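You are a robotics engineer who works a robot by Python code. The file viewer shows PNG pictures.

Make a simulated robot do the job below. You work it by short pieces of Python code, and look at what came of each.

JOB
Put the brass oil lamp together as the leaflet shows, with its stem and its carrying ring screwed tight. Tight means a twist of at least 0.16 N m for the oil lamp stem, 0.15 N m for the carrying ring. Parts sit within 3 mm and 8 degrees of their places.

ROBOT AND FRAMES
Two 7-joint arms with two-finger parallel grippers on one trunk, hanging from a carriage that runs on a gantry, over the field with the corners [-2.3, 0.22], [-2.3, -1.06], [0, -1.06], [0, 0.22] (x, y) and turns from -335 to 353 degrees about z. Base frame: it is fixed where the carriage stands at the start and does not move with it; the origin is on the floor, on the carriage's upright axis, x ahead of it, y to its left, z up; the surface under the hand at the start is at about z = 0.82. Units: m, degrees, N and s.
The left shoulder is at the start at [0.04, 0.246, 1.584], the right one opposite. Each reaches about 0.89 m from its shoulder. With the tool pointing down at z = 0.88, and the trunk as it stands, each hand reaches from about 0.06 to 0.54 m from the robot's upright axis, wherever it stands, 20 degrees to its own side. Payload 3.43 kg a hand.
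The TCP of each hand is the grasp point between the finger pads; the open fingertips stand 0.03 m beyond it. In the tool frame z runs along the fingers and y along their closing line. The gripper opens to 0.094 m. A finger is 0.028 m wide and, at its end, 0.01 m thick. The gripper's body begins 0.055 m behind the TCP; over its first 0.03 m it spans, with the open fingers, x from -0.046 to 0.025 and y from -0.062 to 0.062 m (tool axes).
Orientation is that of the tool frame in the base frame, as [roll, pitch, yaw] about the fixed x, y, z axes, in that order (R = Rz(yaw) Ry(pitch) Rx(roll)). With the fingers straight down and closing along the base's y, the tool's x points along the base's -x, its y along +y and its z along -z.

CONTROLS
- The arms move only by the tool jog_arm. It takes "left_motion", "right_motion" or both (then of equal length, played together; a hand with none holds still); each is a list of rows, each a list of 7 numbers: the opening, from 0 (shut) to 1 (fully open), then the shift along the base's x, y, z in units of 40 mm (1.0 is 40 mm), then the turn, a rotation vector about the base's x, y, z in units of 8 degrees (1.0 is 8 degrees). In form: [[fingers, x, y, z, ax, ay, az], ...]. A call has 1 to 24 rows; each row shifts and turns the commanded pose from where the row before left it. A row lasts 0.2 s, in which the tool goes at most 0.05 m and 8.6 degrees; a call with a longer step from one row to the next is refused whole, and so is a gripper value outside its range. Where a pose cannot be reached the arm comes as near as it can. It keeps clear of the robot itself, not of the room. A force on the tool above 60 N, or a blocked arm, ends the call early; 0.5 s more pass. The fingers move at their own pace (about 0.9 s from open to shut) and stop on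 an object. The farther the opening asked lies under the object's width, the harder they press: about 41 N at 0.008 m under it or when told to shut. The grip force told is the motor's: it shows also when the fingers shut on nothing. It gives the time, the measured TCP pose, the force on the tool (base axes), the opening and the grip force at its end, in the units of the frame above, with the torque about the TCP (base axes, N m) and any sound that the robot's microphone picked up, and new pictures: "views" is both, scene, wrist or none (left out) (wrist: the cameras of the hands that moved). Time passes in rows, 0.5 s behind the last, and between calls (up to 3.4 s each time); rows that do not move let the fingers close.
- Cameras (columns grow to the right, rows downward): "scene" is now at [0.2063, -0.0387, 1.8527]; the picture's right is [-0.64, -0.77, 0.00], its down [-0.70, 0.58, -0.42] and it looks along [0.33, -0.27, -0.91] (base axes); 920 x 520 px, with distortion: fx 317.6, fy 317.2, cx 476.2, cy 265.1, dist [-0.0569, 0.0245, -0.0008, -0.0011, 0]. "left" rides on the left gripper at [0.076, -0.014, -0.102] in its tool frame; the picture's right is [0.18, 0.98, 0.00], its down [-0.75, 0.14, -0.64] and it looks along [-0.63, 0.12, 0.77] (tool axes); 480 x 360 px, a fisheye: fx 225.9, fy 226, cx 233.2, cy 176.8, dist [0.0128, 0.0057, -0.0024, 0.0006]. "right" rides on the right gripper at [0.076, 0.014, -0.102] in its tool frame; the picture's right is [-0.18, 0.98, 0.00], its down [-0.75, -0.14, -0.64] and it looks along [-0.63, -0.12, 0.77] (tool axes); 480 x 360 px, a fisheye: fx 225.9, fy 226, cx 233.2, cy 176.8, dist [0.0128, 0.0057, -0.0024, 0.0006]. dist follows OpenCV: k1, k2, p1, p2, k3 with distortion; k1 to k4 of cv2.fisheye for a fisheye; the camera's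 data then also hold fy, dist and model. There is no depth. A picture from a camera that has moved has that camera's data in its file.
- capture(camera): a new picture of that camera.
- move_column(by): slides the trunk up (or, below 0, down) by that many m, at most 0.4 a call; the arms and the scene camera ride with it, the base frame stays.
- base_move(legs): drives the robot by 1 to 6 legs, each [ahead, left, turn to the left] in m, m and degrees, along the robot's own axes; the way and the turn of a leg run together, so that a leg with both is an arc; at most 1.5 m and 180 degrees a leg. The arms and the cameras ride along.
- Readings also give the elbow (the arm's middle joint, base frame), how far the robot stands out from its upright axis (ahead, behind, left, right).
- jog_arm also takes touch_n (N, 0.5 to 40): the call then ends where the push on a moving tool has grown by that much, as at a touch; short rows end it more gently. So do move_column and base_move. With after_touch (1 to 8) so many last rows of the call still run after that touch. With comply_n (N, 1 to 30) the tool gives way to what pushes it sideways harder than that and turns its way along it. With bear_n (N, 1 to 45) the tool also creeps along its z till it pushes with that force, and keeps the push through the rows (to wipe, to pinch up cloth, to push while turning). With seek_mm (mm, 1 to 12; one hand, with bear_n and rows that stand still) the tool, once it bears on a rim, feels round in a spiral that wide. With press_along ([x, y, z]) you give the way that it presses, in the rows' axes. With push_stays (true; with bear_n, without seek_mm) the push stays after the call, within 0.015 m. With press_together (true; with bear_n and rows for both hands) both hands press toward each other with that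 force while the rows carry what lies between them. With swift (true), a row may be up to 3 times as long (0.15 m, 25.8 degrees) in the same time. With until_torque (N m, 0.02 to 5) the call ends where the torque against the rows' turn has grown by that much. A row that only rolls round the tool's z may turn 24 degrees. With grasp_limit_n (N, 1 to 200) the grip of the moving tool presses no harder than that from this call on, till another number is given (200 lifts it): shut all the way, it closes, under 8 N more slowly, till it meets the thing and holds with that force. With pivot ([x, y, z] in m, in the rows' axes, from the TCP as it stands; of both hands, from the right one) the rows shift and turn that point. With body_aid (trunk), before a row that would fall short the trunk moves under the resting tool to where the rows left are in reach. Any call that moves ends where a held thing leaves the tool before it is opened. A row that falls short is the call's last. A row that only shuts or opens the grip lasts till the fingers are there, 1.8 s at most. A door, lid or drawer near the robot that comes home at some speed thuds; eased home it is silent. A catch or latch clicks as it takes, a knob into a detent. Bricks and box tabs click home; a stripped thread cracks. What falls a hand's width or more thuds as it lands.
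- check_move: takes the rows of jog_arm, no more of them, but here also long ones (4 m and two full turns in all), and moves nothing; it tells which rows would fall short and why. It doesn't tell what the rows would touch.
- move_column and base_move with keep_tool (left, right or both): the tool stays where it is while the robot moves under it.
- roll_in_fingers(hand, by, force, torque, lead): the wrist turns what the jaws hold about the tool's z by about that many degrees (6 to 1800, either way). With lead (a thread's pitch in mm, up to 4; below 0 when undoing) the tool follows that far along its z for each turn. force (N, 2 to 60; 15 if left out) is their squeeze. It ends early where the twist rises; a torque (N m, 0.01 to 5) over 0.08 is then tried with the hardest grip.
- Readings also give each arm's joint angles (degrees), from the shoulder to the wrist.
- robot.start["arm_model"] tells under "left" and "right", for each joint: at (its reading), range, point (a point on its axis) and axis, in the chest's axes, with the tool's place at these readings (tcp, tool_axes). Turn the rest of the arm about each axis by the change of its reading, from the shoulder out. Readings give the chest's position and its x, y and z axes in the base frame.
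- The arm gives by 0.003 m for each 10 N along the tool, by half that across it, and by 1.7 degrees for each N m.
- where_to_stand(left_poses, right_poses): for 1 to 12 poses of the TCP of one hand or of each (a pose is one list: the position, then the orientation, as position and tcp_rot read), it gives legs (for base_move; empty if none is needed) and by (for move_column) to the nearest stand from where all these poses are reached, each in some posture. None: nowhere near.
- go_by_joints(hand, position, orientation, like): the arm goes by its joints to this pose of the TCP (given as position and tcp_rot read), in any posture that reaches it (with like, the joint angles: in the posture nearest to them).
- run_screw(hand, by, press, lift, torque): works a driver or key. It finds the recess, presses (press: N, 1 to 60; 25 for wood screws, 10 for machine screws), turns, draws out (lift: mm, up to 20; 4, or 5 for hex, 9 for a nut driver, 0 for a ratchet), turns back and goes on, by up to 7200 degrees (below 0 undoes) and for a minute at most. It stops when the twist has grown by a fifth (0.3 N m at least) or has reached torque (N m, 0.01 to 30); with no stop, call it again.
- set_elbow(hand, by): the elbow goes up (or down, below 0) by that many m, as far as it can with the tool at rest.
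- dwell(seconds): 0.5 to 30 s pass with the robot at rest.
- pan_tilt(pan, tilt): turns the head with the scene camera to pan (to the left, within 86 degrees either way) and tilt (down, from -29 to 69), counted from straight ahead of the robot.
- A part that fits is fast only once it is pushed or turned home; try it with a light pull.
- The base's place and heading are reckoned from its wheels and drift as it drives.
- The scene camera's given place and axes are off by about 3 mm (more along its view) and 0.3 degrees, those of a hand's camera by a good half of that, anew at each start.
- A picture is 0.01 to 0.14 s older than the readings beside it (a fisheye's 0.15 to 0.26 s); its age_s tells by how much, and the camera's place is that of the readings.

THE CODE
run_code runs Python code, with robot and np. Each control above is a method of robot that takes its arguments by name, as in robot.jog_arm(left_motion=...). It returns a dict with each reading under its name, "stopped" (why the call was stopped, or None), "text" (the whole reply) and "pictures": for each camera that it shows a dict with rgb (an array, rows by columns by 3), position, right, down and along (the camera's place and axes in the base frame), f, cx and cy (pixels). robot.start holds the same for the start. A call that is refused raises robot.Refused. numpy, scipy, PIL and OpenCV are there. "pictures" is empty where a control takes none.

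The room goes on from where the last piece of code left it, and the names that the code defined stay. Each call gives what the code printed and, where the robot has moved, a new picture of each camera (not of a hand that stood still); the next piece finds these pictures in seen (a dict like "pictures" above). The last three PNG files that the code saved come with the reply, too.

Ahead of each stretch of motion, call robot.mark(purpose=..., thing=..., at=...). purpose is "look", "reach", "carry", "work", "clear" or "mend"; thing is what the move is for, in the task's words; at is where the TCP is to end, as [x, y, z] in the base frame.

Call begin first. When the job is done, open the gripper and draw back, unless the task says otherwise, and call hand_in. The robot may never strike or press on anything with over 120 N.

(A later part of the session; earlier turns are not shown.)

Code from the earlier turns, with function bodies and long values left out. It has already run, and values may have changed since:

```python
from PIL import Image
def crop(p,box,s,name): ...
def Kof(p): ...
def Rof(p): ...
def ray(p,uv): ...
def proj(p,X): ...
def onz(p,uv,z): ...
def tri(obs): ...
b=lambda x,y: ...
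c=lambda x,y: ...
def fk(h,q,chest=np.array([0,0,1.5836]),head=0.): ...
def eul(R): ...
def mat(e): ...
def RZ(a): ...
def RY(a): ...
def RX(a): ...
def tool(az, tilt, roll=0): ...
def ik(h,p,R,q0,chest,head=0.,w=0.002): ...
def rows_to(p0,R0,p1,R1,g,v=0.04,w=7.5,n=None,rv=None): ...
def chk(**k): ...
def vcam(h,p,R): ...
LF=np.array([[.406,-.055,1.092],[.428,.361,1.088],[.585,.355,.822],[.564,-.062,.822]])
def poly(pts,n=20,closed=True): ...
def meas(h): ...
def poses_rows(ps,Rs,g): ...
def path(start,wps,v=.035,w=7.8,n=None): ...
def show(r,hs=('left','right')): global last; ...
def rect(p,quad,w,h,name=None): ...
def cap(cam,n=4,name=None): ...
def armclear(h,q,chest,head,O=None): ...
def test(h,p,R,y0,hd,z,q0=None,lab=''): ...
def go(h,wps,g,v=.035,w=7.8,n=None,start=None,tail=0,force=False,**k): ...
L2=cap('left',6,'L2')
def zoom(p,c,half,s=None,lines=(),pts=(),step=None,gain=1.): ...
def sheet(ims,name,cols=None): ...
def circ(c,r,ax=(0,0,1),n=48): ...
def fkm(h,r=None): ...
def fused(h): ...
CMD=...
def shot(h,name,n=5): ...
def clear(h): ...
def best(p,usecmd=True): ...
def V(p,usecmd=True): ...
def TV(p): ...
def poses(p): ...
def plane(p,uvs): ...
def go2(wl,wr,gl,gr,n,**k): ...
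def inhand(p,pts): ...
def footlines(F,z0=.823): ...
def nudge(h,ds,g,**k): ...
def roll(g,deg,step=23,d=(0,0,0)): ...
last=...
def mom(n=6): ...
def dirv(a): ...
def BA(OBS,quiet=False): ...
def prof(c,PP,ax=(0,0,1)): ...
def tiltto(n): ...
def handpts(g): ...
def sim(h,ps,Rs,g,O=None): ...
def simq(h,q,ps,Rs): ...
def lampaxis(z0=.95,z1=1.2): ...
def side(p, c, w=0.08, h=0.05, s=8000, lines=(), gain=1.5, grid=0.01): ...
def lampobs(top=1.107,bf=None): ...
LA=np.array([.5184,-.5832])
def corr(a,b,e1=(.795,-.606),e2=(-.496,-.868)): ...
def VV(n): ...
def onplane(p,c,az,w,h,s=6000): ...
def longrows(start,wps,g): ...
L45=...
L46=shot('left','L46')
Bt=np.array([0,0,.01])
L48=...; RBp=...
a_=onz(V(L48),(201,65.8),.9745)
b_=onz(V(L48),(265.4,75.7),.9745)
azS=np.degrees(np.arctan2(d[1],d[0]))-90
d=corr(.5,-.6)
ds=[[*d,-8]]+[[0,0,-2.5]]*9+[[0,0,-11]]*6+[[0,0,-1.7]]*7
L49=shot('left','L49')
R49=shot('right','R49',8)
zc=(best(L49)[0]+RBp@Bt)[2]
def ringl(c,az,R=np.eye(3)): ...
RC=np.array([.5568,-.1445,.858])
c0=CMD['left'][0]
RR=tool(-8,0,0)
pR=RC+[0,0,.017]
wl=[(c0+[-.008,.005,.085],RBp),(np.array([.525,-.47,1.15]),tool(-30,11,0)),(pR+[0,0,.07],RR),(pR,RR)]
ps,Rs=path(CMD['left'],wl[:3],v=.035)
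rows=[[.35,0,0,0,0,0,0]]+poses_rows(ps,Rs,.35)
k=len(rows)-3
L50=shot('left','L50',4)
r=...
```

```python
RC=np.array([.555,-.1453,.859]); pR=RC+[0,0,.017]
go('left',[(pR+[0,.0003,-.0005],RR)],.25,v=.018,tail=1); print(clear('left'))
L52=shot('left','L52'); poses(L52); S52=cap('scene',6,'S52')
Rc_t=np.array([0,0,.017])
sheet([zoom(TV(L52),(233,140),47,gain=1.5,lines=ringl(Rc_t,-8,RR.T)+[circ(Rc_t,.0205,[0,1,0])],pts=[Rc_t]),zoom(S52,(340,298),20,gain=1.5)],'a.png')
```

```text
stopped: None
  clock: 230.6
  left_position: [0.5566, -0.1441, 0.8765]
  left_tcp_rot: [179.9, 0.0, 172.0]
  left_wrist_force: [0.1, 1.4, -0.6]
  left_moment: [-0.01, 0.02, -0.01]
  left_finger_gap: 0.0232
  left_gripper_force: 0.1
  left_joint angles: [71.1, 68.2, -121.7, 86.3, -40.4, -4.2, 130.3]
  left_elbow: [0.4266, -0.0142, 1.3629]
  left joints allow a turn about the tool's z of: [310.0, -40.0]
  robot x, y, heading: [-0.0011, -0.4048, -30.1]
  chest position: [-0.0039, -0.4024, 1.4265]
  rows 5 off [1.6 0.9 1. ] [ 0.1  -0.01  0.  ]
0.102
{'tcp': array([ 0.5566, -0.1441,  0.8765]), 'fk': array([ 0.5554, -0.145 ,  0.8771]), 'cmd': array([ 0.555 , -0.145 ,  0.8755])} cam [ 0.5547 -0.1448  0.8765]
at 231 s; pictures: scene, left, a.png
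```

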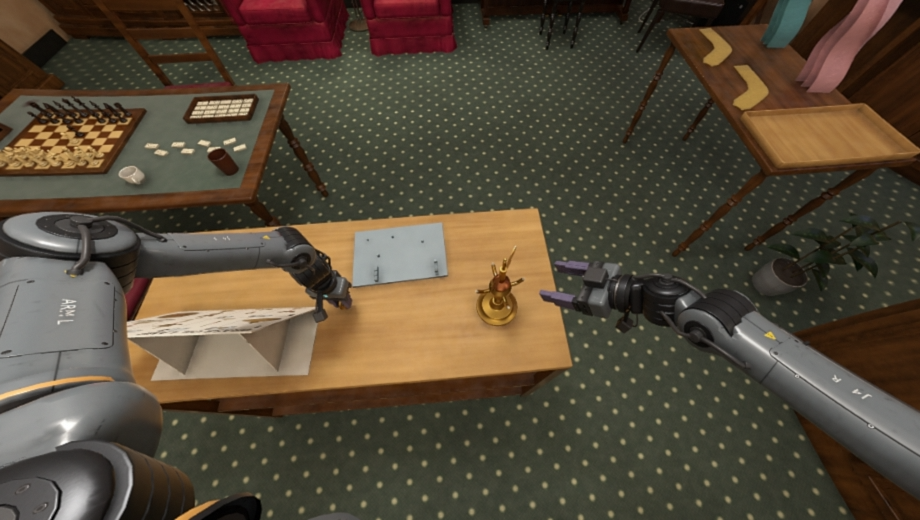

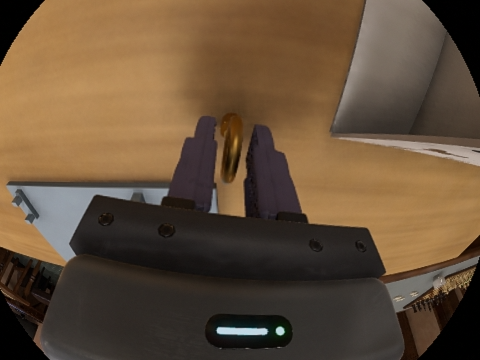

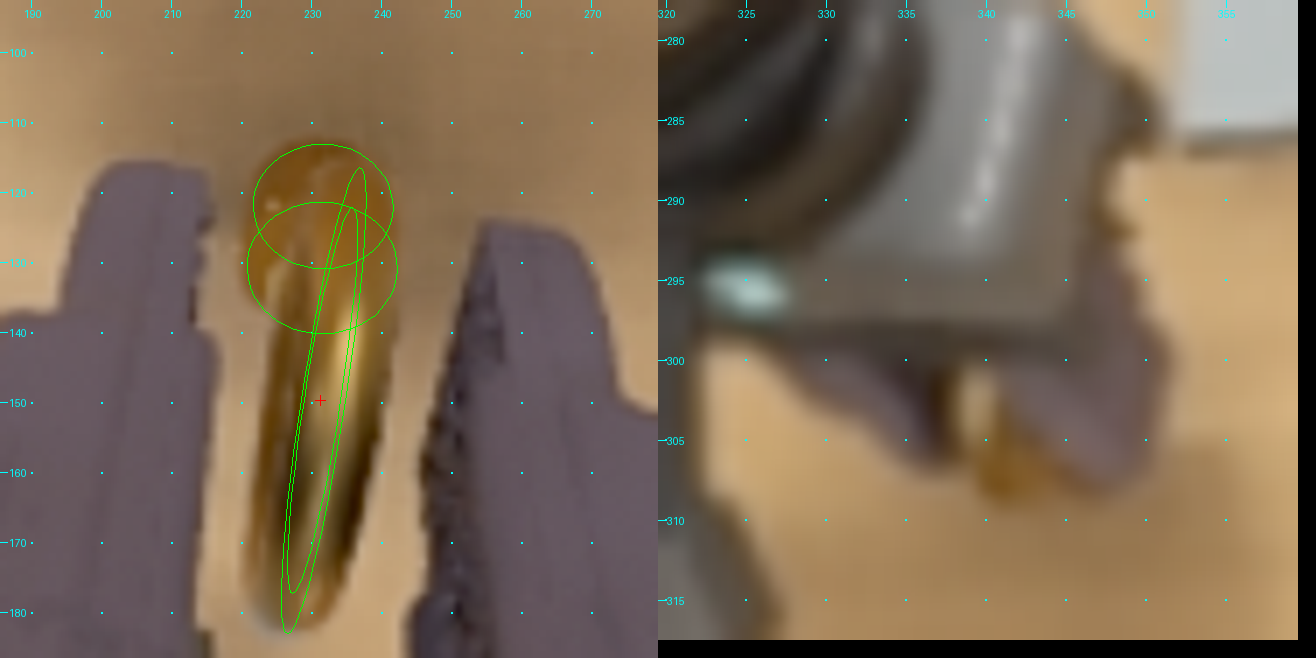

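```python
r=robot.jog_arm(left_motion=[[0,0,0,0,0,0,0]],grasp_limit_n=20); show(r,('left',))
L53=shot('left','L53',3)
if .003<r['left_finger_gap']<.011:
    RRp=tool(-38,0,0)
    robot.mark(purpose='carry',thing='carrying ring',at=[*LA.tolist(),1.157])
    c0=CMD['left'][0]
    tgt=np.array([.5188,-.583,1.174])
    go('left',[(c0+[0,-.005,.07],RR),(np.array([.53,-.49,1.185]),tool(-34,0,0)),(tgt,RRp)],0,v=.033,tail=2)
    L54=shot('left','L54'); R54=shot('right','R54',8); poses(L54)
    sheet([side(V(R54),[*LA,1.135],w=.035,h=.045,s=10000),zoom(TV(L54),(233,120),(35,50),s=9,gain=1.5,lines=ringl(Rc_t,-8,RR.T)[1:]+[poly(np.array([[0,0,.28],[0,0,.056]]),15,False)])],'a.png')
```

```text
stopped: None
  clock: 232.0
  left_position: [0.556, -0.1449, 0.8757]
  left_tcp_rot: [179.9, 0.0, 171.9]
  left_wrist_force: [-0.6, -0.7, 0.5]
  left_mean force: [0.0, 0.06, 0.02]
  left_moment: [-0.03, -0.01, 0.02]
  left_finger_gap: 0.0108
  left_gripper_force: 17.4
  left_joint angles: [71.0, 68.2, -121.7, 86.3, -40.4, -4.3, 130.4]
  left_elbow: [0.4266, -0.0142, 1.3629]
  left joints allow a turn about the tool's z of: [310.0, -40.0]
  robot x, y, heading: [-0.0011, -0.4049, -30.1]
  chest position: [-0.0039, -0.4025, 1.4265]
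stopped: None
  clock: 236.5
  left_position: [0.5183, -0.5823, 1.1738]
  left_tcp_rot: [179.9, 0.1, 142.1]
  left_wrist_force: [0.0, -0.7, 0.3]
  left_mean force: [0.0, -0.44, -0.61]
  left_moment: [0.01, 0.0, 0.01]
  left_finger_gap: 0.0108
  left_gripper_force: 16.7
  left_joint angles: [106.8, 17.6, -113.9, 84.6, -72.9, 17.5, 148.5]
  left_elbow: [0.4697, -0.3038, 1.5086]
  left joints allow a turn about the tool's z of: [340.0, -20.0]
  robot x, y, heading: [-0.0011, -0.4048, -30.1]
  chest position: [-0.0039, -0.4024, 1.4265]
  rows 20 off [-0.5  0.7 -0.2] [ 0.02 -0.14  0.1 ]
{'tcp': array([ 0.5183, -0.5823,  1.1738]), 'fk': array([ 0.5184, -0.5829,  1.1758]), 'cmd': array([ 0.5188, -0.583 ,  1.174 ])} cam [ 0.5184 -0.5837  1.1749]
view right = [ 0.795 -0.607  0.   ] px per mm 10.0 centre px 350.0
at 236 s; pictures: scene, left, a.png
```

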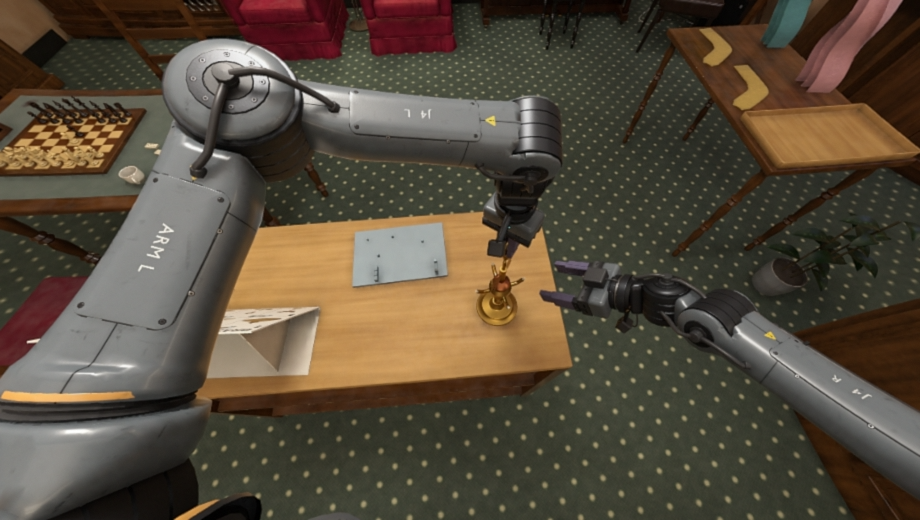

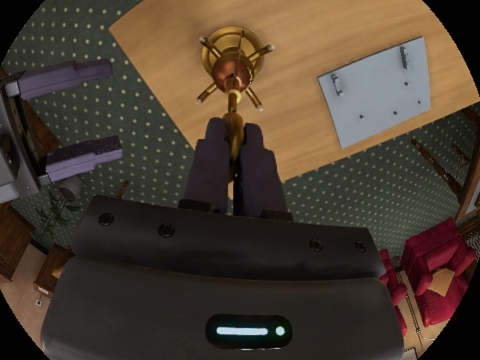

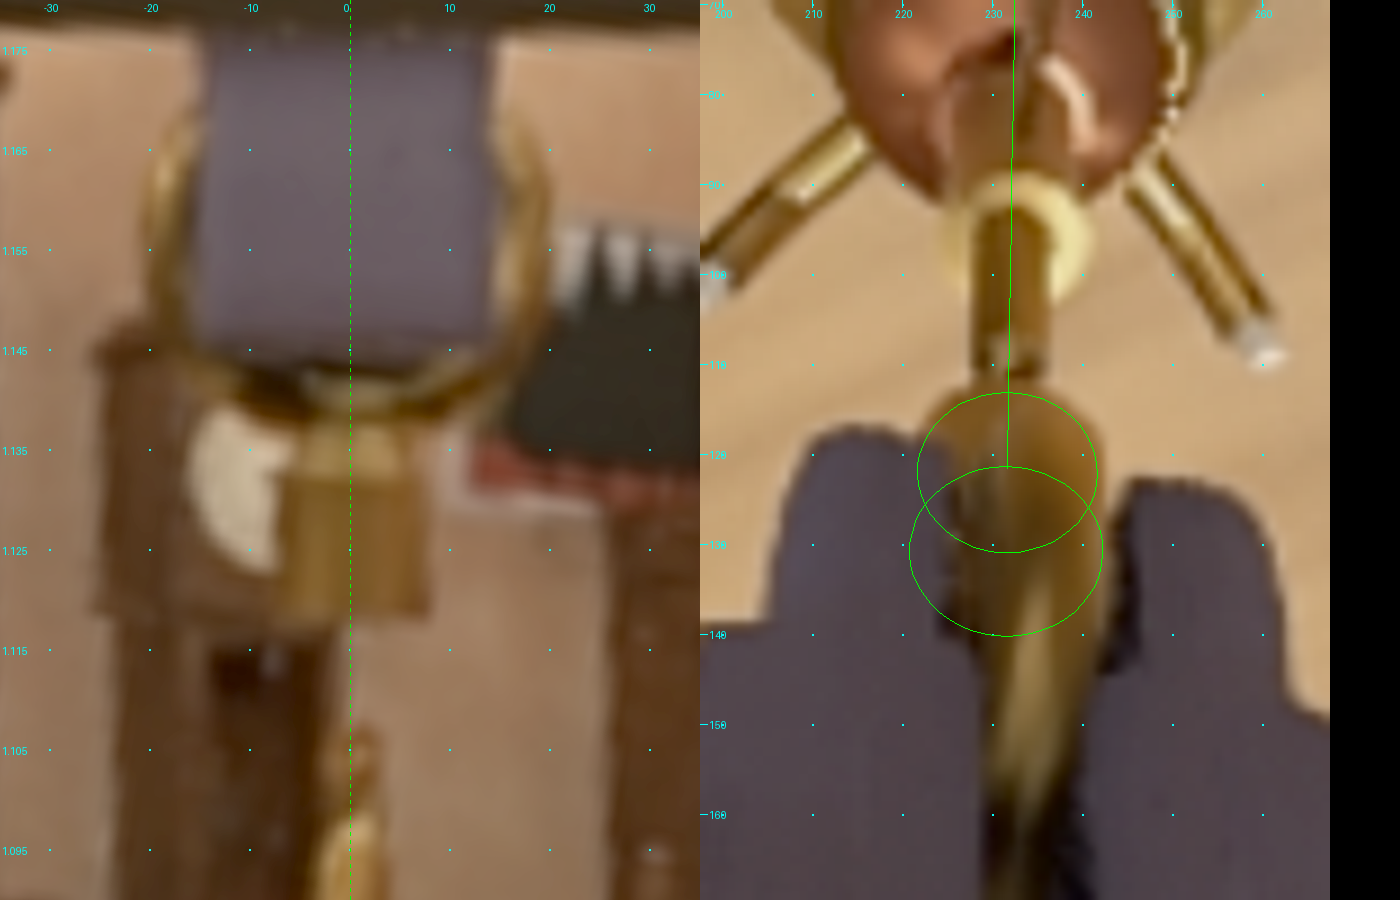

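```python
nudge('left',[[0,0,-4]]*2+[[0,0,-1.1]]*13,0,touch_n=3)
L55=shot('left','L55'); R55=shot('right','R55',8); poses(L55)
sheet([side(V(R55),[*LA,1.115],w=.035,h=.035,s=10000),zoom(TV(L55),(233,110),(35,38),s=9,gain=1.5,lines=ringl(Rc_t,-8,RR.T)[1:]+[poly(np.array([[0,0,.28],[0,0,.056]]),15,False)])],'a.png')
```

```text
stopped: stopped in row 14 (left hand): the force on the tool changed by as much as was asked; the commanded pose now lies on the row's line, as far along as the tool got
  clock: 239.8
  left_position: [0.5192, -0.5822, 1.1559]
  left_tcp_rot: [179.9, 0.1, 142.1]
  left_wrist_force: [-0.9, 0.6, 0.6]
  left_moment: [-0.01, 0.02, 0.05]
  left_finger_gap: 0.0105
  left_gripper_force: 21.0
  left_joint angles: [105.6, 17.2, -115.5, 84.4, -70.8, 16.6, 148.8]
  left_elbow: [0.4694, -0.3095, 1.502]
  left joints allow a turn about the tool's z of: [340.0, -20.0]
  robot x, y, heading: [-0.0011, -0.4049, -30.1]
  chest position: [-0.0039, -0.4025, 1.4262]
  stopped in row 14 (left hand): the force on the tool changed by as much as was asked; the commanded pose now lies on the row's line, as far along as the tool got
{'tcp': array([ 0.5192, -0.5822,  1.1559]), 'fk': array([ 0.5187, -0.5827,  1.1572]), 'cmd': array([ 0.519 , -0.5825,  1.1566])} cam [ 0.5191 -0.5845  1.1562]
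view right = [ 0.795 -0.607  0.   ] px per mm 10.0 centre px 350.0
at 240 s; pictures: scene, left, a.png
```

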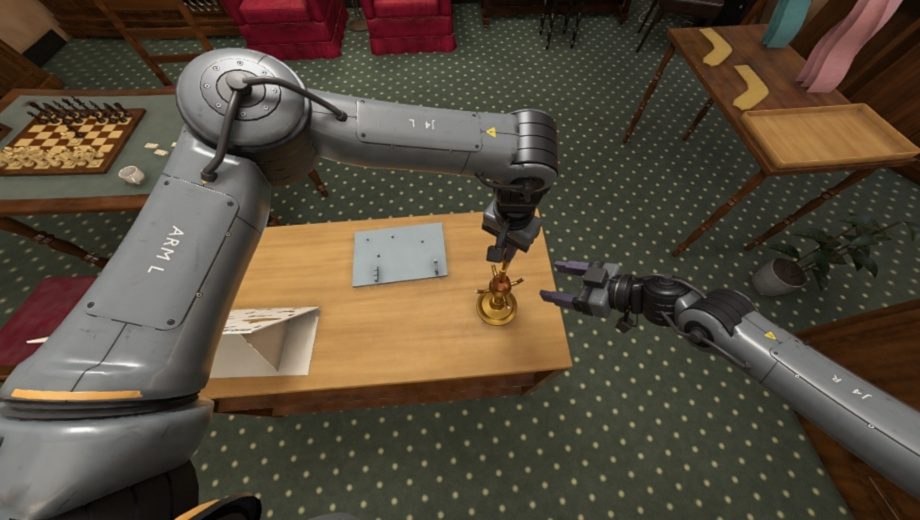

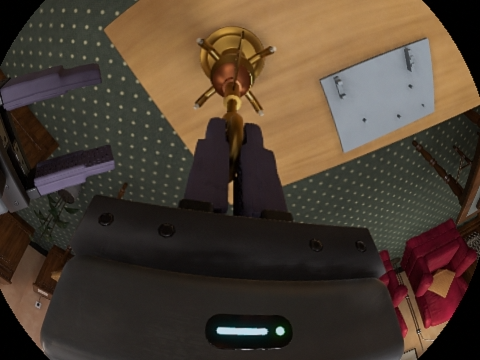

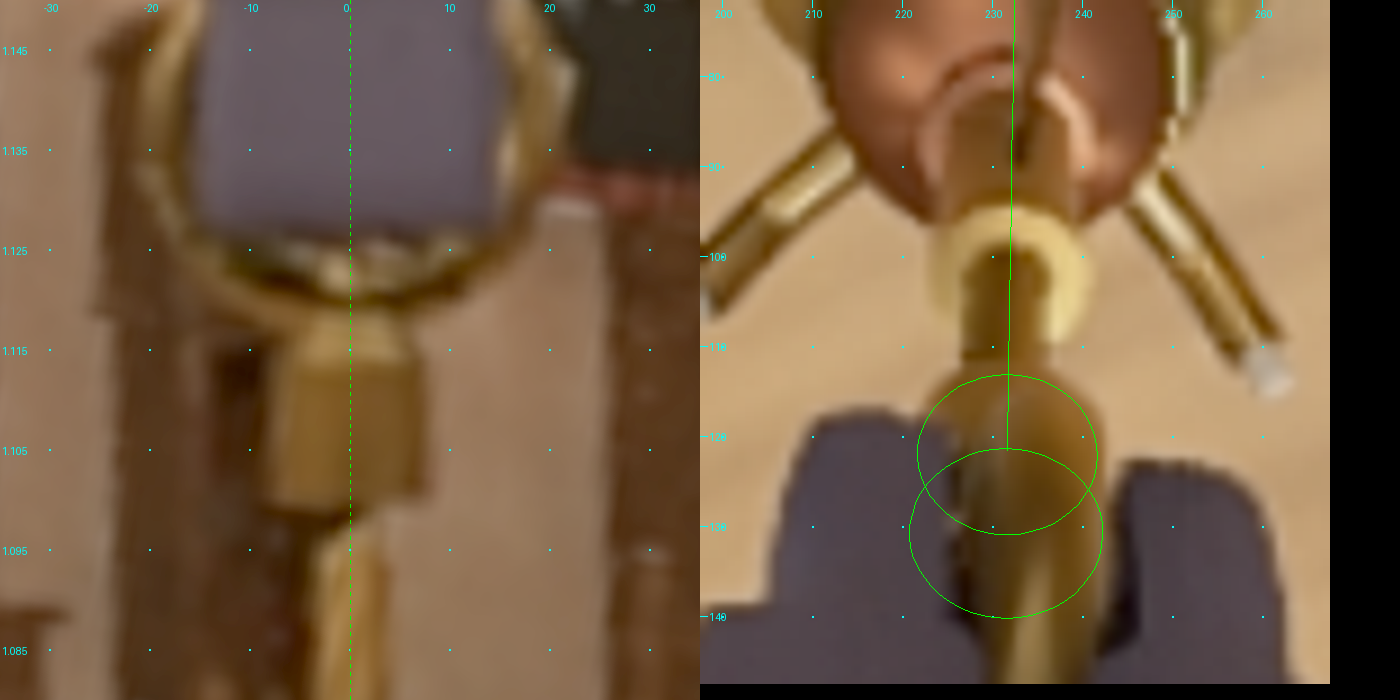

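```python
robot.mark(purpose='work',thing='carrying ring',at=[.519,-.583,1.152])
rows=roll(0,290,20); chk(left_motion=rows)
r=robot.jog_arm(left_motion=rows,bear_n=3,until_torque=.1); show(r,('left',))
L56=shot('left','L56',3); R56=shot('right','R56',8)
RV=V(R55)
def rv(p): d=dict(RV); d['rgb']=p['rgb']; return d
sheet([side(rv(p),[*LA,1.11],w=.032,h=.032,s=10000) for p in(R55,R56)],'a.png')
```

```text
every row is in reach
stopped: None
  clock: 243.3
  left_position: [0.5191, -0.5835, 1.1549]
  left_tcp_rot: [179.8, 0.1, -148.1]
  left_wrist_force: [-0.8, 0.3, 3.0]
  left_moment: [-0.02, -0.02, 0.03]
  left_finger_gap: 0.0104
  left_gripper_force: 20.8
  left_joint angles: [123.6, 3.7, -147.9, 90.8, -34.5, 32.9, -122.0]
  left_elbow: [0.4166, -0.3553, 1.5901]
  left joints allow a turn about the tool's z of: [50.0, -310.0]
  robot x, y, heading: [-0.0011, -0.4048, -30.1]
  chest position: [-0.0038, -0.4025, 1.4262]
view right = [ 0.795 -0.607  0.   ] px per mm 10.0 centre px 320.0
view right = [ 0.795 -0.607  0.   ] px per mm 10.0 centre px 320.0
at 243 s; pictures: scene, left, a.png
```

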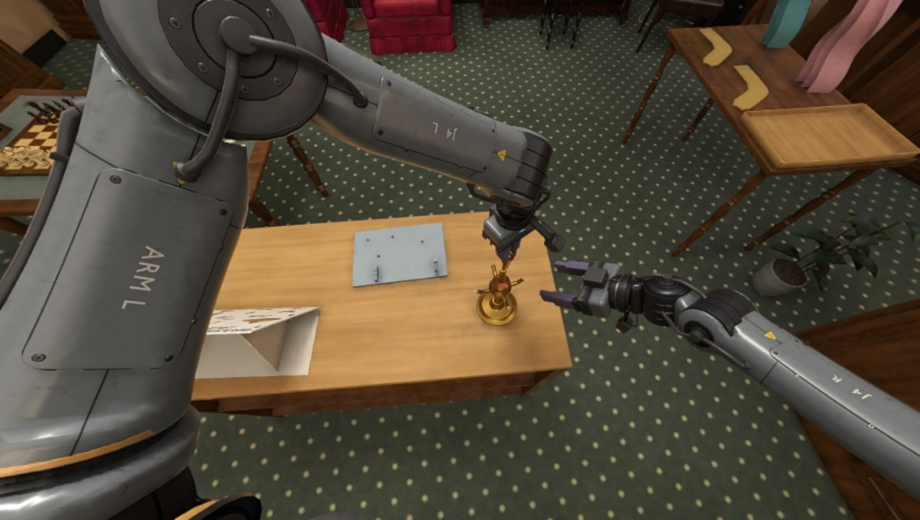

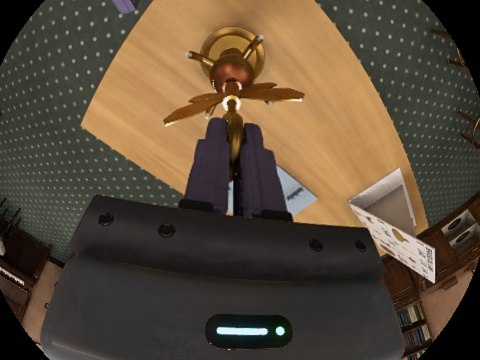

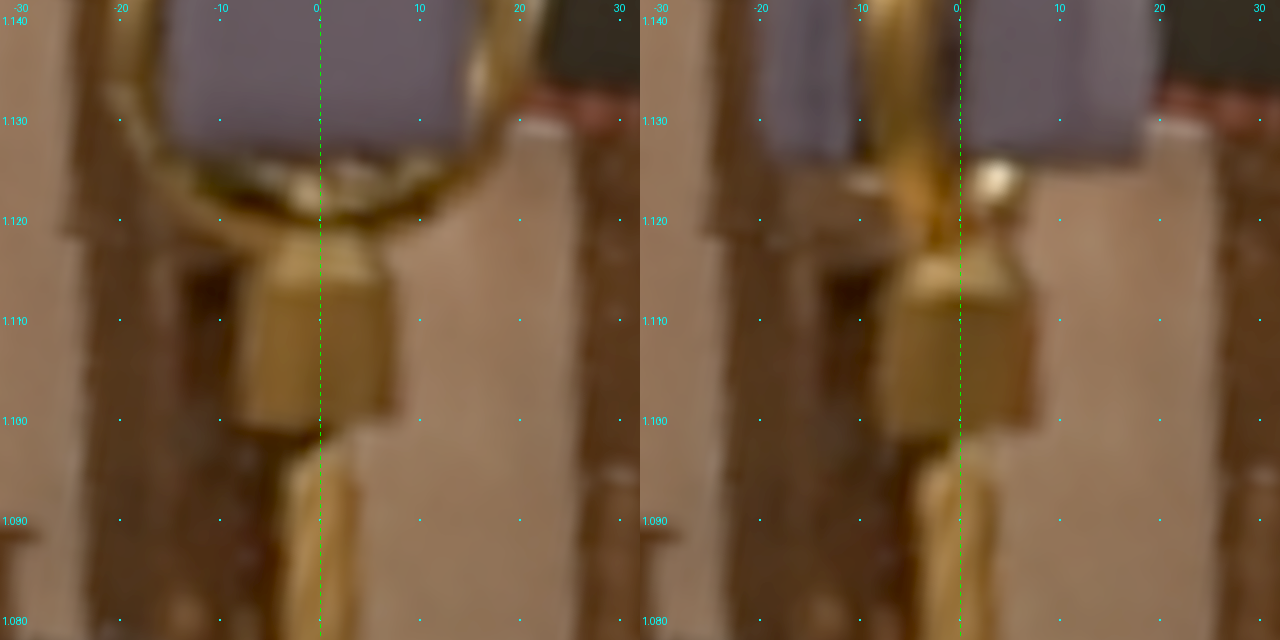

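```python
def extra(r):
    known=('clock','left_','right_','trunk travel','robot x','stands out','chest ','head pan','left joints','right joints')
    return [l for l in r['text'].split('\n') if not l.startswith(known)]
ims=[]
def stroke(step=15):
    global last
    r=robot.jog_arm(left_motion=[[.6,0,0,0,0,0,0]]+roll(.6,-180)+[[0,0,0,0,0,0,0]]); last={**last,**r}
    print('  regrip',r['left_finger_gap'],r['left_gripper_force'],r['left_wrist_force'],r['left_moment'],r['left_tcp_rot'],extra(r))
    if r['stopped'] or not .007<r['left_finger_gap']<.013: return True
    r=robot.jog_arm(left_motion=roll(0,180,step,d=(0,0,-.5)),until_torque=.08); last={**last,**r}
    print(r['stopped'],r['left_position'],r['left_tcp_rot'],r['left_wrist_force'],r['left_moment'],r['left_finger_gap'],r['left_joint angles'],extra(r))
    ims.append(side(rv(cap('right',6)),[*LA,1.11],w=.016,h=.025,s=10000))
    return bool(r['stopped']) or abs(r['left_moment'][2])>.08
for i in range(3):
    if stroke(): break
sheet(ims,'a.png')
```

```text
regrip 0.0107 18.8 [0.3, 0.5, 0.0] [0.02, -0.03, 0.01] [179.9, 0.2, 32.3] []
None [0.52, -0.5822, 1.1537] [-180.0, 0.1, -147.8] [-0.3, -1.0, 0.3] [-0.02, -0.01, 0.03] 0.0106 [113.0, 13.4, -128.2, 87.1, -58.6, 23.9, -134.9] []
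view right = [ 0.795 -0.607  0.   ] px per mm 10.0 centre px 160.0
  regrip 0.0108 19.3 [-0.9, 0.5, 0.4] [-0.02, 0.03, 0.0] [179.7, 0.0, 32.4] []
None [0.5203, -0.5821, 1.1536] [179.9, 0.0, -147.9] [-0.4, 0.0, 0.1] [-0.03, -0.01, 0.04] 0.0107 [112.8, 13.5, -127.9, 87.0, -58.9, 23.8, -135.2] []
view right = [ 0.795 -0.607  0.   ] px per mm 10.0 centre px 160.0
  regrip 0.0108 19.0 [1.1, 0.4, -0.4] [0.01, 0.01, 0.03] [179.7, 0.0, 32.1] []
None [0.5202, -0.5817, 1.1536] [-180.0, 0.1, -147.7] [-0.1, -2.6, -0.3] [0.0, 0.0, 0.03] 0.0104 [113.6, 13.2, -129.2, 87.5, -57.4, 24.3, -134.3] []
view right = [ 0.795 -0.607  0.   ] px per mm 10.0 centre px 160.0
at 268 s; pictures: scene, a.png
```

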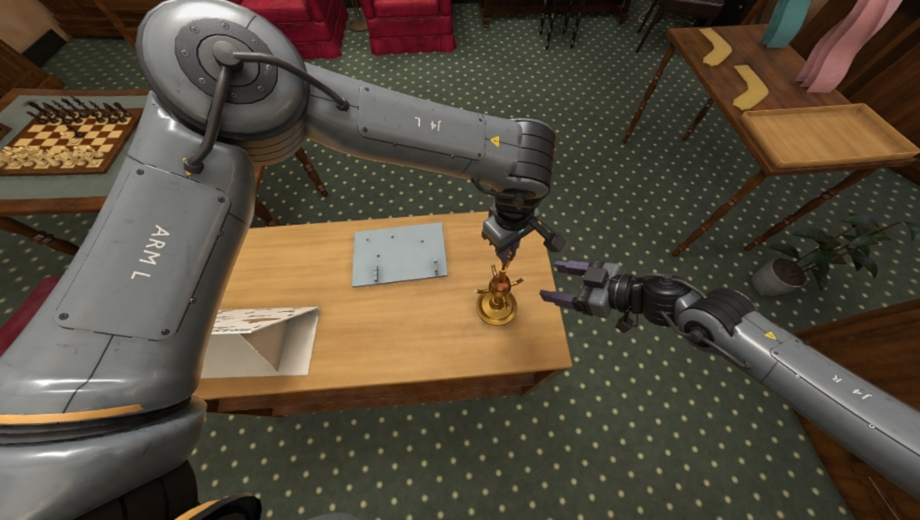

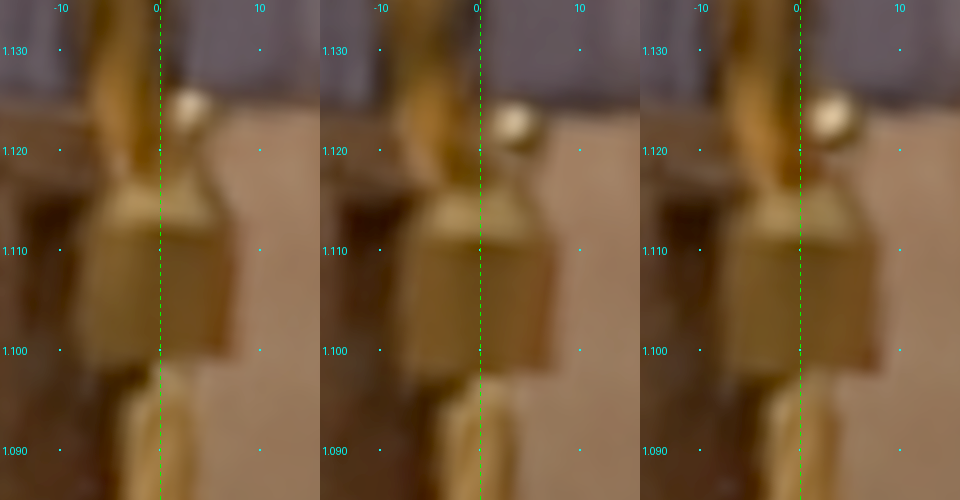

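```python
ims=[]
for i in range(4):
    if stroke(12): break
sheet(ims,'a.png'); print(last['text'])
```

```text
regrip 0.0101 21.5 [-0.2, 0.0, 0.8] [0.03, -0.01, -0.01] [179.8, 0.0, 32.2] []
None [0.5197, -0.5843, 1.1574] [179.9, 0.0, -148.0] [-0.9, 0.3, 5.3] [-0.05, 0.04, 0.03] 0.0074 [113.3, 13.3, -128.3, 87.1, -58.6, 24.2, -135.1] []
view right = [ 0.795 -0.607  0.   ] px per mm 10.0 centre px 160.0
  regrip 0.0092 12.6 [1.0, -0.2, 2.5] [-0.02, -0.02, 0.01] [179.6, 0.0, 32.2] []
None [0.5195, -0.5824, 1.1558] [-179.9, -0.2, -147.7] [-1.0, -1.2, 4.8] [0.08, -0.06, 0.05] 0.0075 [113.4, 13.6, -128.4, 87.3, -58.2, 24.2, -134.9] []
view right = [ 0.795 -0.607  0.   ] px per mm 10.0 centre px 160.0
  regrip 0.0076 15.4 [-0.7, 0.4, 4.9] [0.07, 0.0, 0.02] [179.6, 0.0, 32.0] []
None [0.5194, -0.5826, 1.1553] [180.0, 0.0, -147.8] [-0.6, -0.3, 4.7] [0.04, 0.02, 0.0] 0.0074 [113.1, 13.4, -128.3, 87.0, -58.5, 24.1, -135.0] []
view right = [ 0.795 -0.607  0.   ] px per mm 10.0 centre px 160.0
  regrip 0.0075 15.0 [-0.3, 0.2, 4.7] [0.06, 0.01, -0.02] [179.6, 0.1, 32.2] []
stopped in row 6 (left hand): the torque grew by the amount asked; the commanded pose is now the measured one [0.5188, -0.5819, 1.1559] [179.8, -0.1, -19.8] [0.1, -0.6, 0.1] [0.04, 0.0, -0.15] 0.0072 [108.7, 16.0, -120.9, 85.6, -65.6, 19.8, -10.7] ['stopped in row 6 (left hand): the torque grew by the amount asked; the commanded pose is now the measured one']
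view right = [ 0.795 -0.607  0.   ] px per mm 10.0 centre px 160.0
clock: 302.3
left_position: [0.5188, -0.5819, 1.1559]
left_tcp_rot: [179.8, -0.1, -19.8]
left_wrist_force: [0.1, -0.6, 0.1]
left_moment: [0.04, 0.0, -0.15]
left_finger_gap: 0.0072
left_gripper_force: 20.2
left_joint angles: [108.7, 16.0, -120.9, 85.6, -65.6, 19.8, -10.7]
left_elbow: [0.4647, -0.3121, 1.5181]
right_position: [0.4498, -0.6903, 1.118]
right_tcp_rot: [-179.7, 56.8, -125.1]
right_wrist_force: [-0.5, 0.5, 0.3]
right_moment: [0.0, 0.0, 0.0]
right_finger_gap: 0.0656
right_gripper_force: 0.0
right_joint angles: [84.8, 37.8, -111.2, 92.7, -14.6, 21.7, 67.7]
right_elbow: [0.0608, -0.9358, 1.3862]
left joints allow a turn about the tool's z of: [170.0, -190.0]
trunk travel left (down, up): [-0.579, 0.202]
robot x, y, heading: [-0.0011, -0.4049, -30.1]
stands out: [0.643, 0.094, 0.394, 0.511]
chest position: [-0.0026, -0.4035, 1.4271]
chest axes: [[0.865, -0.5017, 0.0], [0.5017, 0.865, 0.0], [0.0, 0.0, 1.0]]
head pan, tilt: [24.9, 62.0]
stopped in row 6 (left hand): the torque grew by the amount asked; the commanded pose is now the measured one
at 302 s; pictures: scene, left, a.png
```

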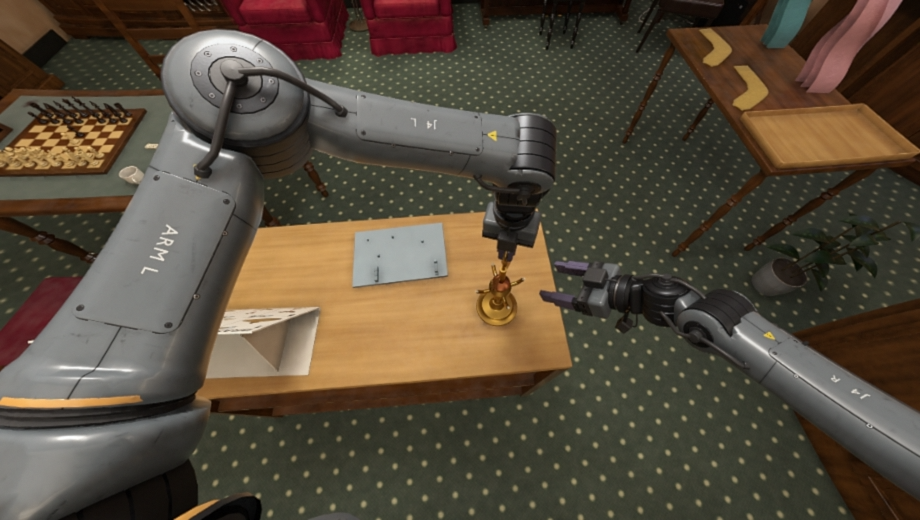

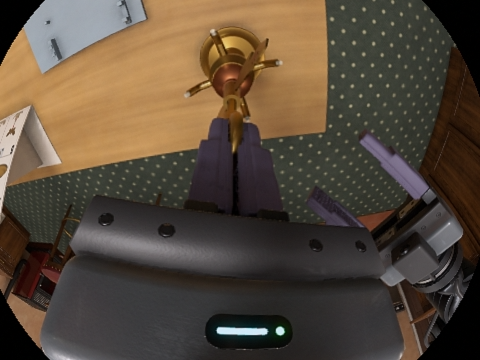

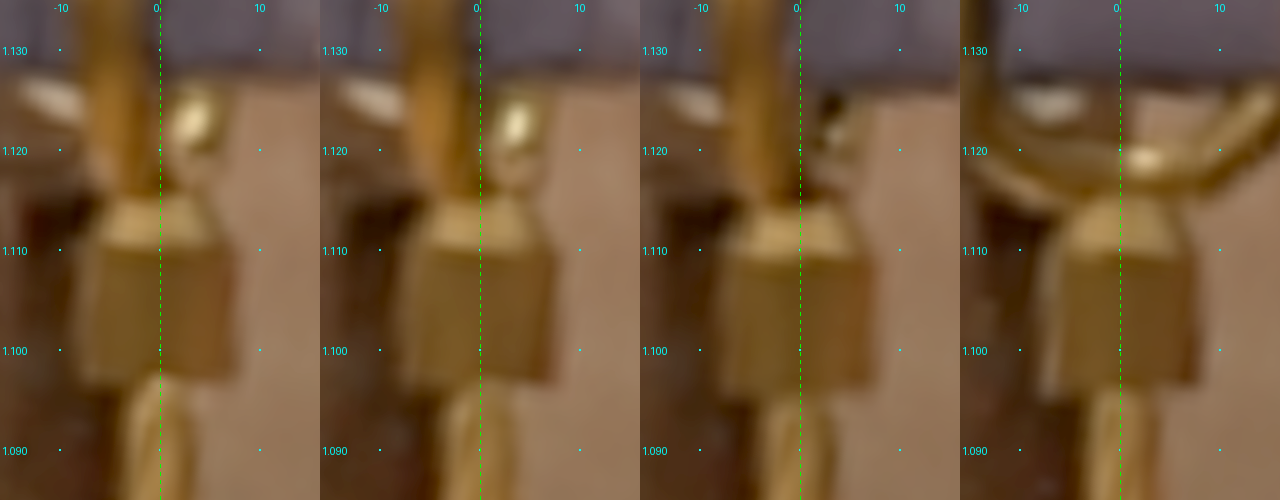

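```python
L57=shot('left','L57',3)
for i in range(8):
    r=robot.jog_arm(left_motion=[[0,0,0,(-.5 if i==0 else 0)/40,0,0,-.75/8]]*2,grasp_limit_n=200); last={**last,**r}
    print(i,r['left_tcp_rot'],r['left_wrist_force'],r['left_moment'],r['left_finger_gap'],r['left_gripper_force'],extra(r))
    if r['stopped'] or extra(r) or r['left_moment'][2]>=.24: break
L58=shot('left','L58',3)
sheet([zoom(TV(p),(233,75),55,gain=1.3) for p in(L57,L58)],'a.png')
```

```text
0 [179.9, 0.0, -20.7] [-0.3, 0.8, 2.4] [0.01, -0.03, 0.15] 0.0071 40.6 []
1 [180.0, 0.0, -22.1] [-0.8, 0.9, 2.7] [-0.01, -0.01, 0.17] 0.007 40.9 []
2 [179.9, 0.0, -23.9] [-0.1, 0.5, 1.1] [0.01, 0.0, 0.17] 0.007 41.1 []
3 [179.8, 0.1, -25.0] [-1.6, 0.0, 2.1] [-0.05, 0.01, 0.19] 0.007 40.9 []
4 [179.9, 0.1, -26.7] [0.3, 0.6, 2.8] [-0.03, -0.03, 0.22] 0.007 40.7 []
5 [179.9, 0.1, -28.1] [-0.6, -0.2, 2.9] [0.0, 0.0, 0.21] 0.007 41.1 []
6 [179.9, 0.1, -29.7] [-0.7, 0.1, 3.2] [0.02, -0.04, 0.24] 0.007 41.1 []
at 307 s; pictures: scene, left, a.png
```

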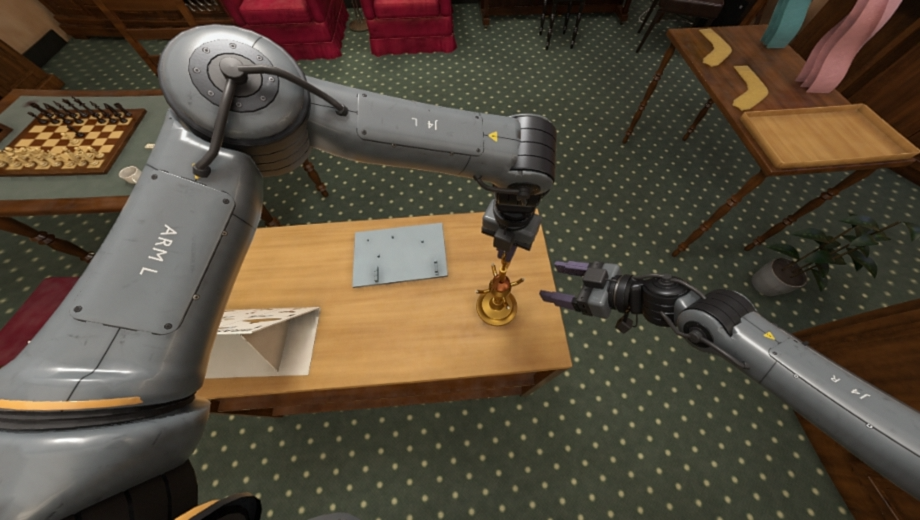

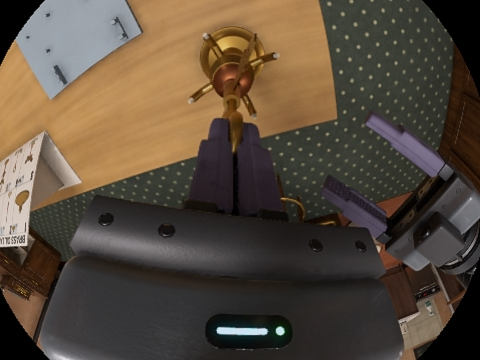

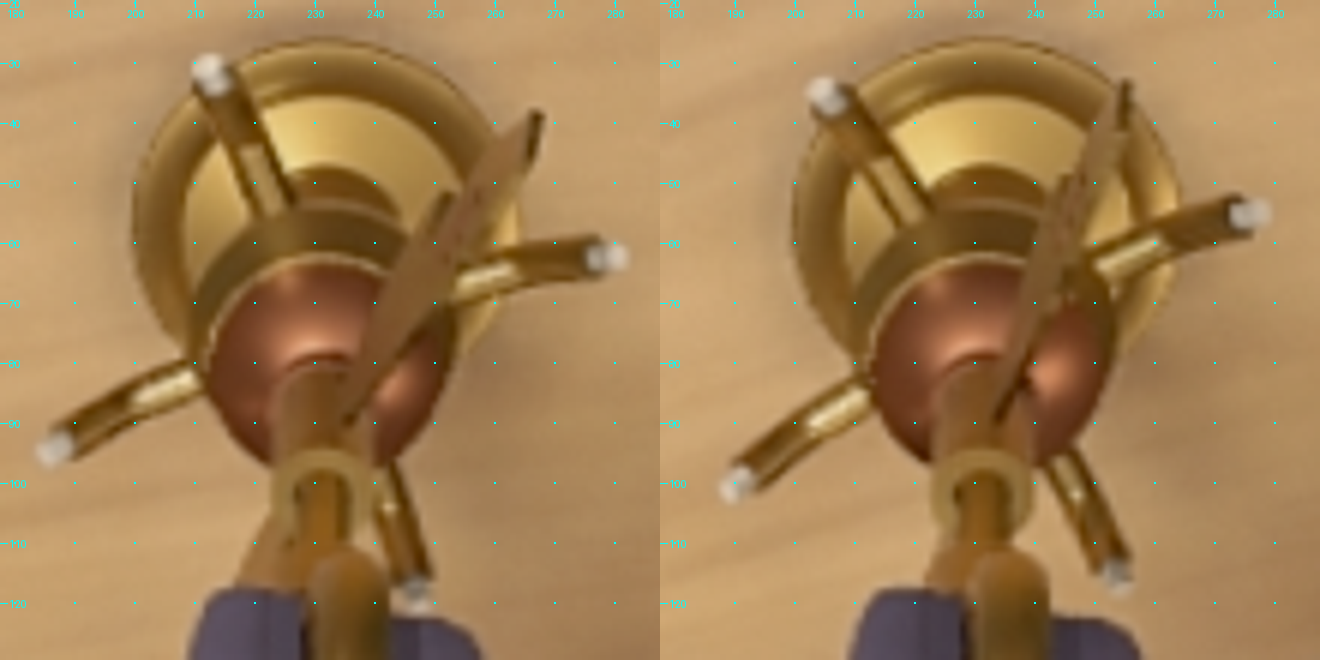

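```python
def angles(p,wk,wing):
    c=V(p,False); W=np.array([onz(c,u,.9745) for u in wk]); m=W.mean(0)
    a=np.degrees(np.angle(np.mean(np.exp(4j*np.arctan2((W-m)[:,1],(W-m)[:,0])))))/4
    w=onz(c,wing,1.067)-best(p,False)[0]
    print('spouts',a.round(1),'between',(a-45).round(1),'wing',np.degrees(np.arctan2(w[1],w[0])).round(1),np.hypot(*w[:2]).round(3),'ring',eul(best(p,False)[1])[2].round(1),m)
angles(L57,[(212.3,30.8),(280,62.3),(247.5,119),(186,95)],(267,38.3))
angles(L58,[(204.7,35),(277,55),(254.2,116),(189.7,101)],(255.3,33))
```

```text
spouts 11.0 between -34.0 wing -34.3 0.066 ring -19.8 [ 0.5204 -0.5823  0.9745]
spouts 10.3 between -34.7 wing -35.3 0.066 ring -29.7 [ 0.5209 -0.5825  0.9745]
at 307 s; pictures: none, as the robot has not moved
```

```python
r=robot.jog_arm(left_motion=[[0,0,0,0,0,0,-.9/8]]*5); last={**last,**r}
print(r['left_tcp_rot'],r['left_wrist_force'],r['left_moment'],r['left_finger_gap'],extra(r))
R59=shot('right','R59',8)
side(rv(R59),[*LA,1.04],w=.08,h=.125,s=4000).save('a.png')
```

```text
[179.9, 0.0, -33.8] [-1.0, 0.2, 2.1] [0.0, -0.01, 0.28] 0.007 []
view right = [ 0.795 -0.607  0.   ] px per mm 4.0 centre px 320.0
at 308 s; pictures: scene, left, a.png
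```

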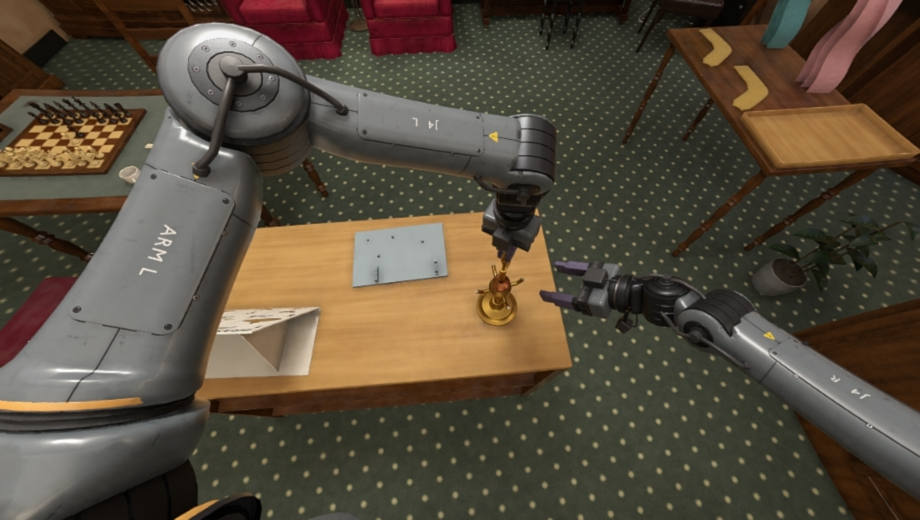

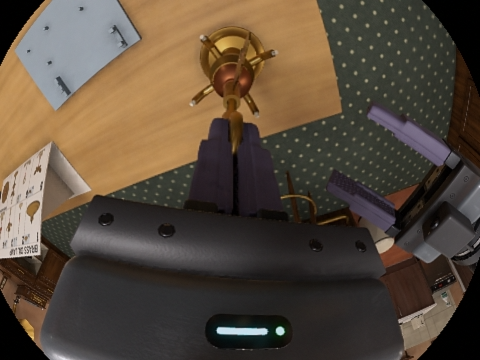

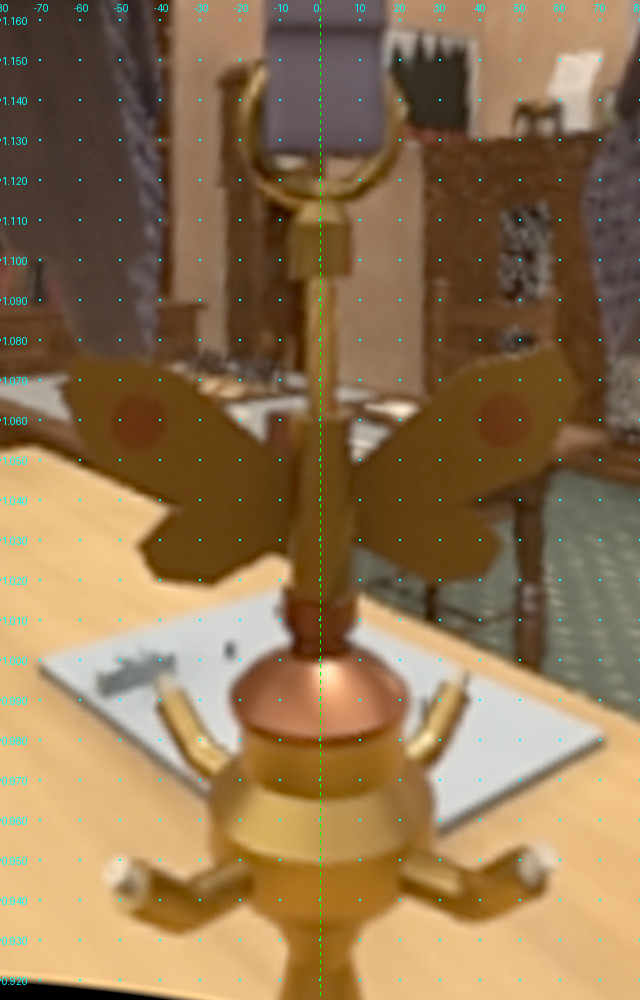

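```python
CMD['left']=fused('left'); c0,Rc=CMD['left']
psl,Rsl=path(CMD['left'],[(c0+[0,0,.06],Rc),(c0+[-.01,.13,.075],Rc)],n=7)
psr,Rsr=path(CMD['right'],[(CMD['right'][0]-.09*dirv(55)+[0,0,-.03],CMD['right'][1])],n=7)
a=dict(left_motion=[[.6,0,0,0,0,0,0]]+poses_rows(psl,Rsl,1),right_motion=[[.7,0,0,0,0,0,0]]+poses_rows(psr,Rsr,1))
t=robot.check_move(**a)['text']; print(t)
if t.startswith('every'):
    robot.mark(purpose='clear',thing='brass oil lamp',at=psl[-1].tolist())
    r=robot.jog_arm(**a); show(r); CMD['left']=[psl[-1],Rsl[-1]]; CMD['right']=[psr[-1],Rsr[-1]]
    R60=shot('right','R60',8); L60=shot('left','L60',6); S60=cap('scene',6,'S60')
    lf=Image.fromarray(rect(L2,LF,2520,1860)[1020:1740,1340:1740]).resize((556,1000),Image.BICUBIC)
    sheet([side(V(R60),[*LA,.98],w=.09,h=.19,s=2630),lf],'a.png')
    sheet([zoom(V(L60),proj(V(L60),[*LA,1.05]),82,gain=1.2),zoom(S60,(500,285),47)],'b.png')
```

```text
every row is in reach
stopped: None
  clock: 310.6
  left_position: [0.5093, -0.4521, 1.23]
  left_tcp_rot: [179.8, 0.0, -34.9]
  left_wrist_force: [0.3, -0.1, -0.6]
  left_moment: [0.02, -0.01, 0.01]
  left_finger_gap: 0.0942
  left_gripper_force: 0.0
  left_joint angles: [124.2, 37.1, -123.9, 110.3, -69.5, 21.1, -25.7]
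  left_elbow: [0.4595, -0.1729, 1.5732]
  right_position: [0.3971, -0.7645, 1.088]
  right_tcp_rot: [-179.7, 57.0, -125.1]
  right_wrist_force: [-0.8, 0.3, -0.2]
  right_moment: [-0.02, 0.01, 0.01]
  right_finger_gap: 0.0935
  right_gripper_force: 0.0
  right_joint angles: [83.6, 46.9, -115.1, 92.2, -13.2, 28.9, 60.5]
  right_elbow: [0.0075, -0.9575, 1.3863]
  left joints allow a turn about the tool's z of: [150.0, -200.0]
  right joints allow a turn about the tool's z of: [130.0, -250.0]
  robot x, y, heading: [-0.0011, -0.4049, -30.1]
  chest position: [-0.0038, -0.4035, 1.4267]
view right = [ 0.802 -0.598  0.   ] px per mm 2.63 centre px 236.5
at 311 s; pictures: scene, right, left, a.png, b.png
```

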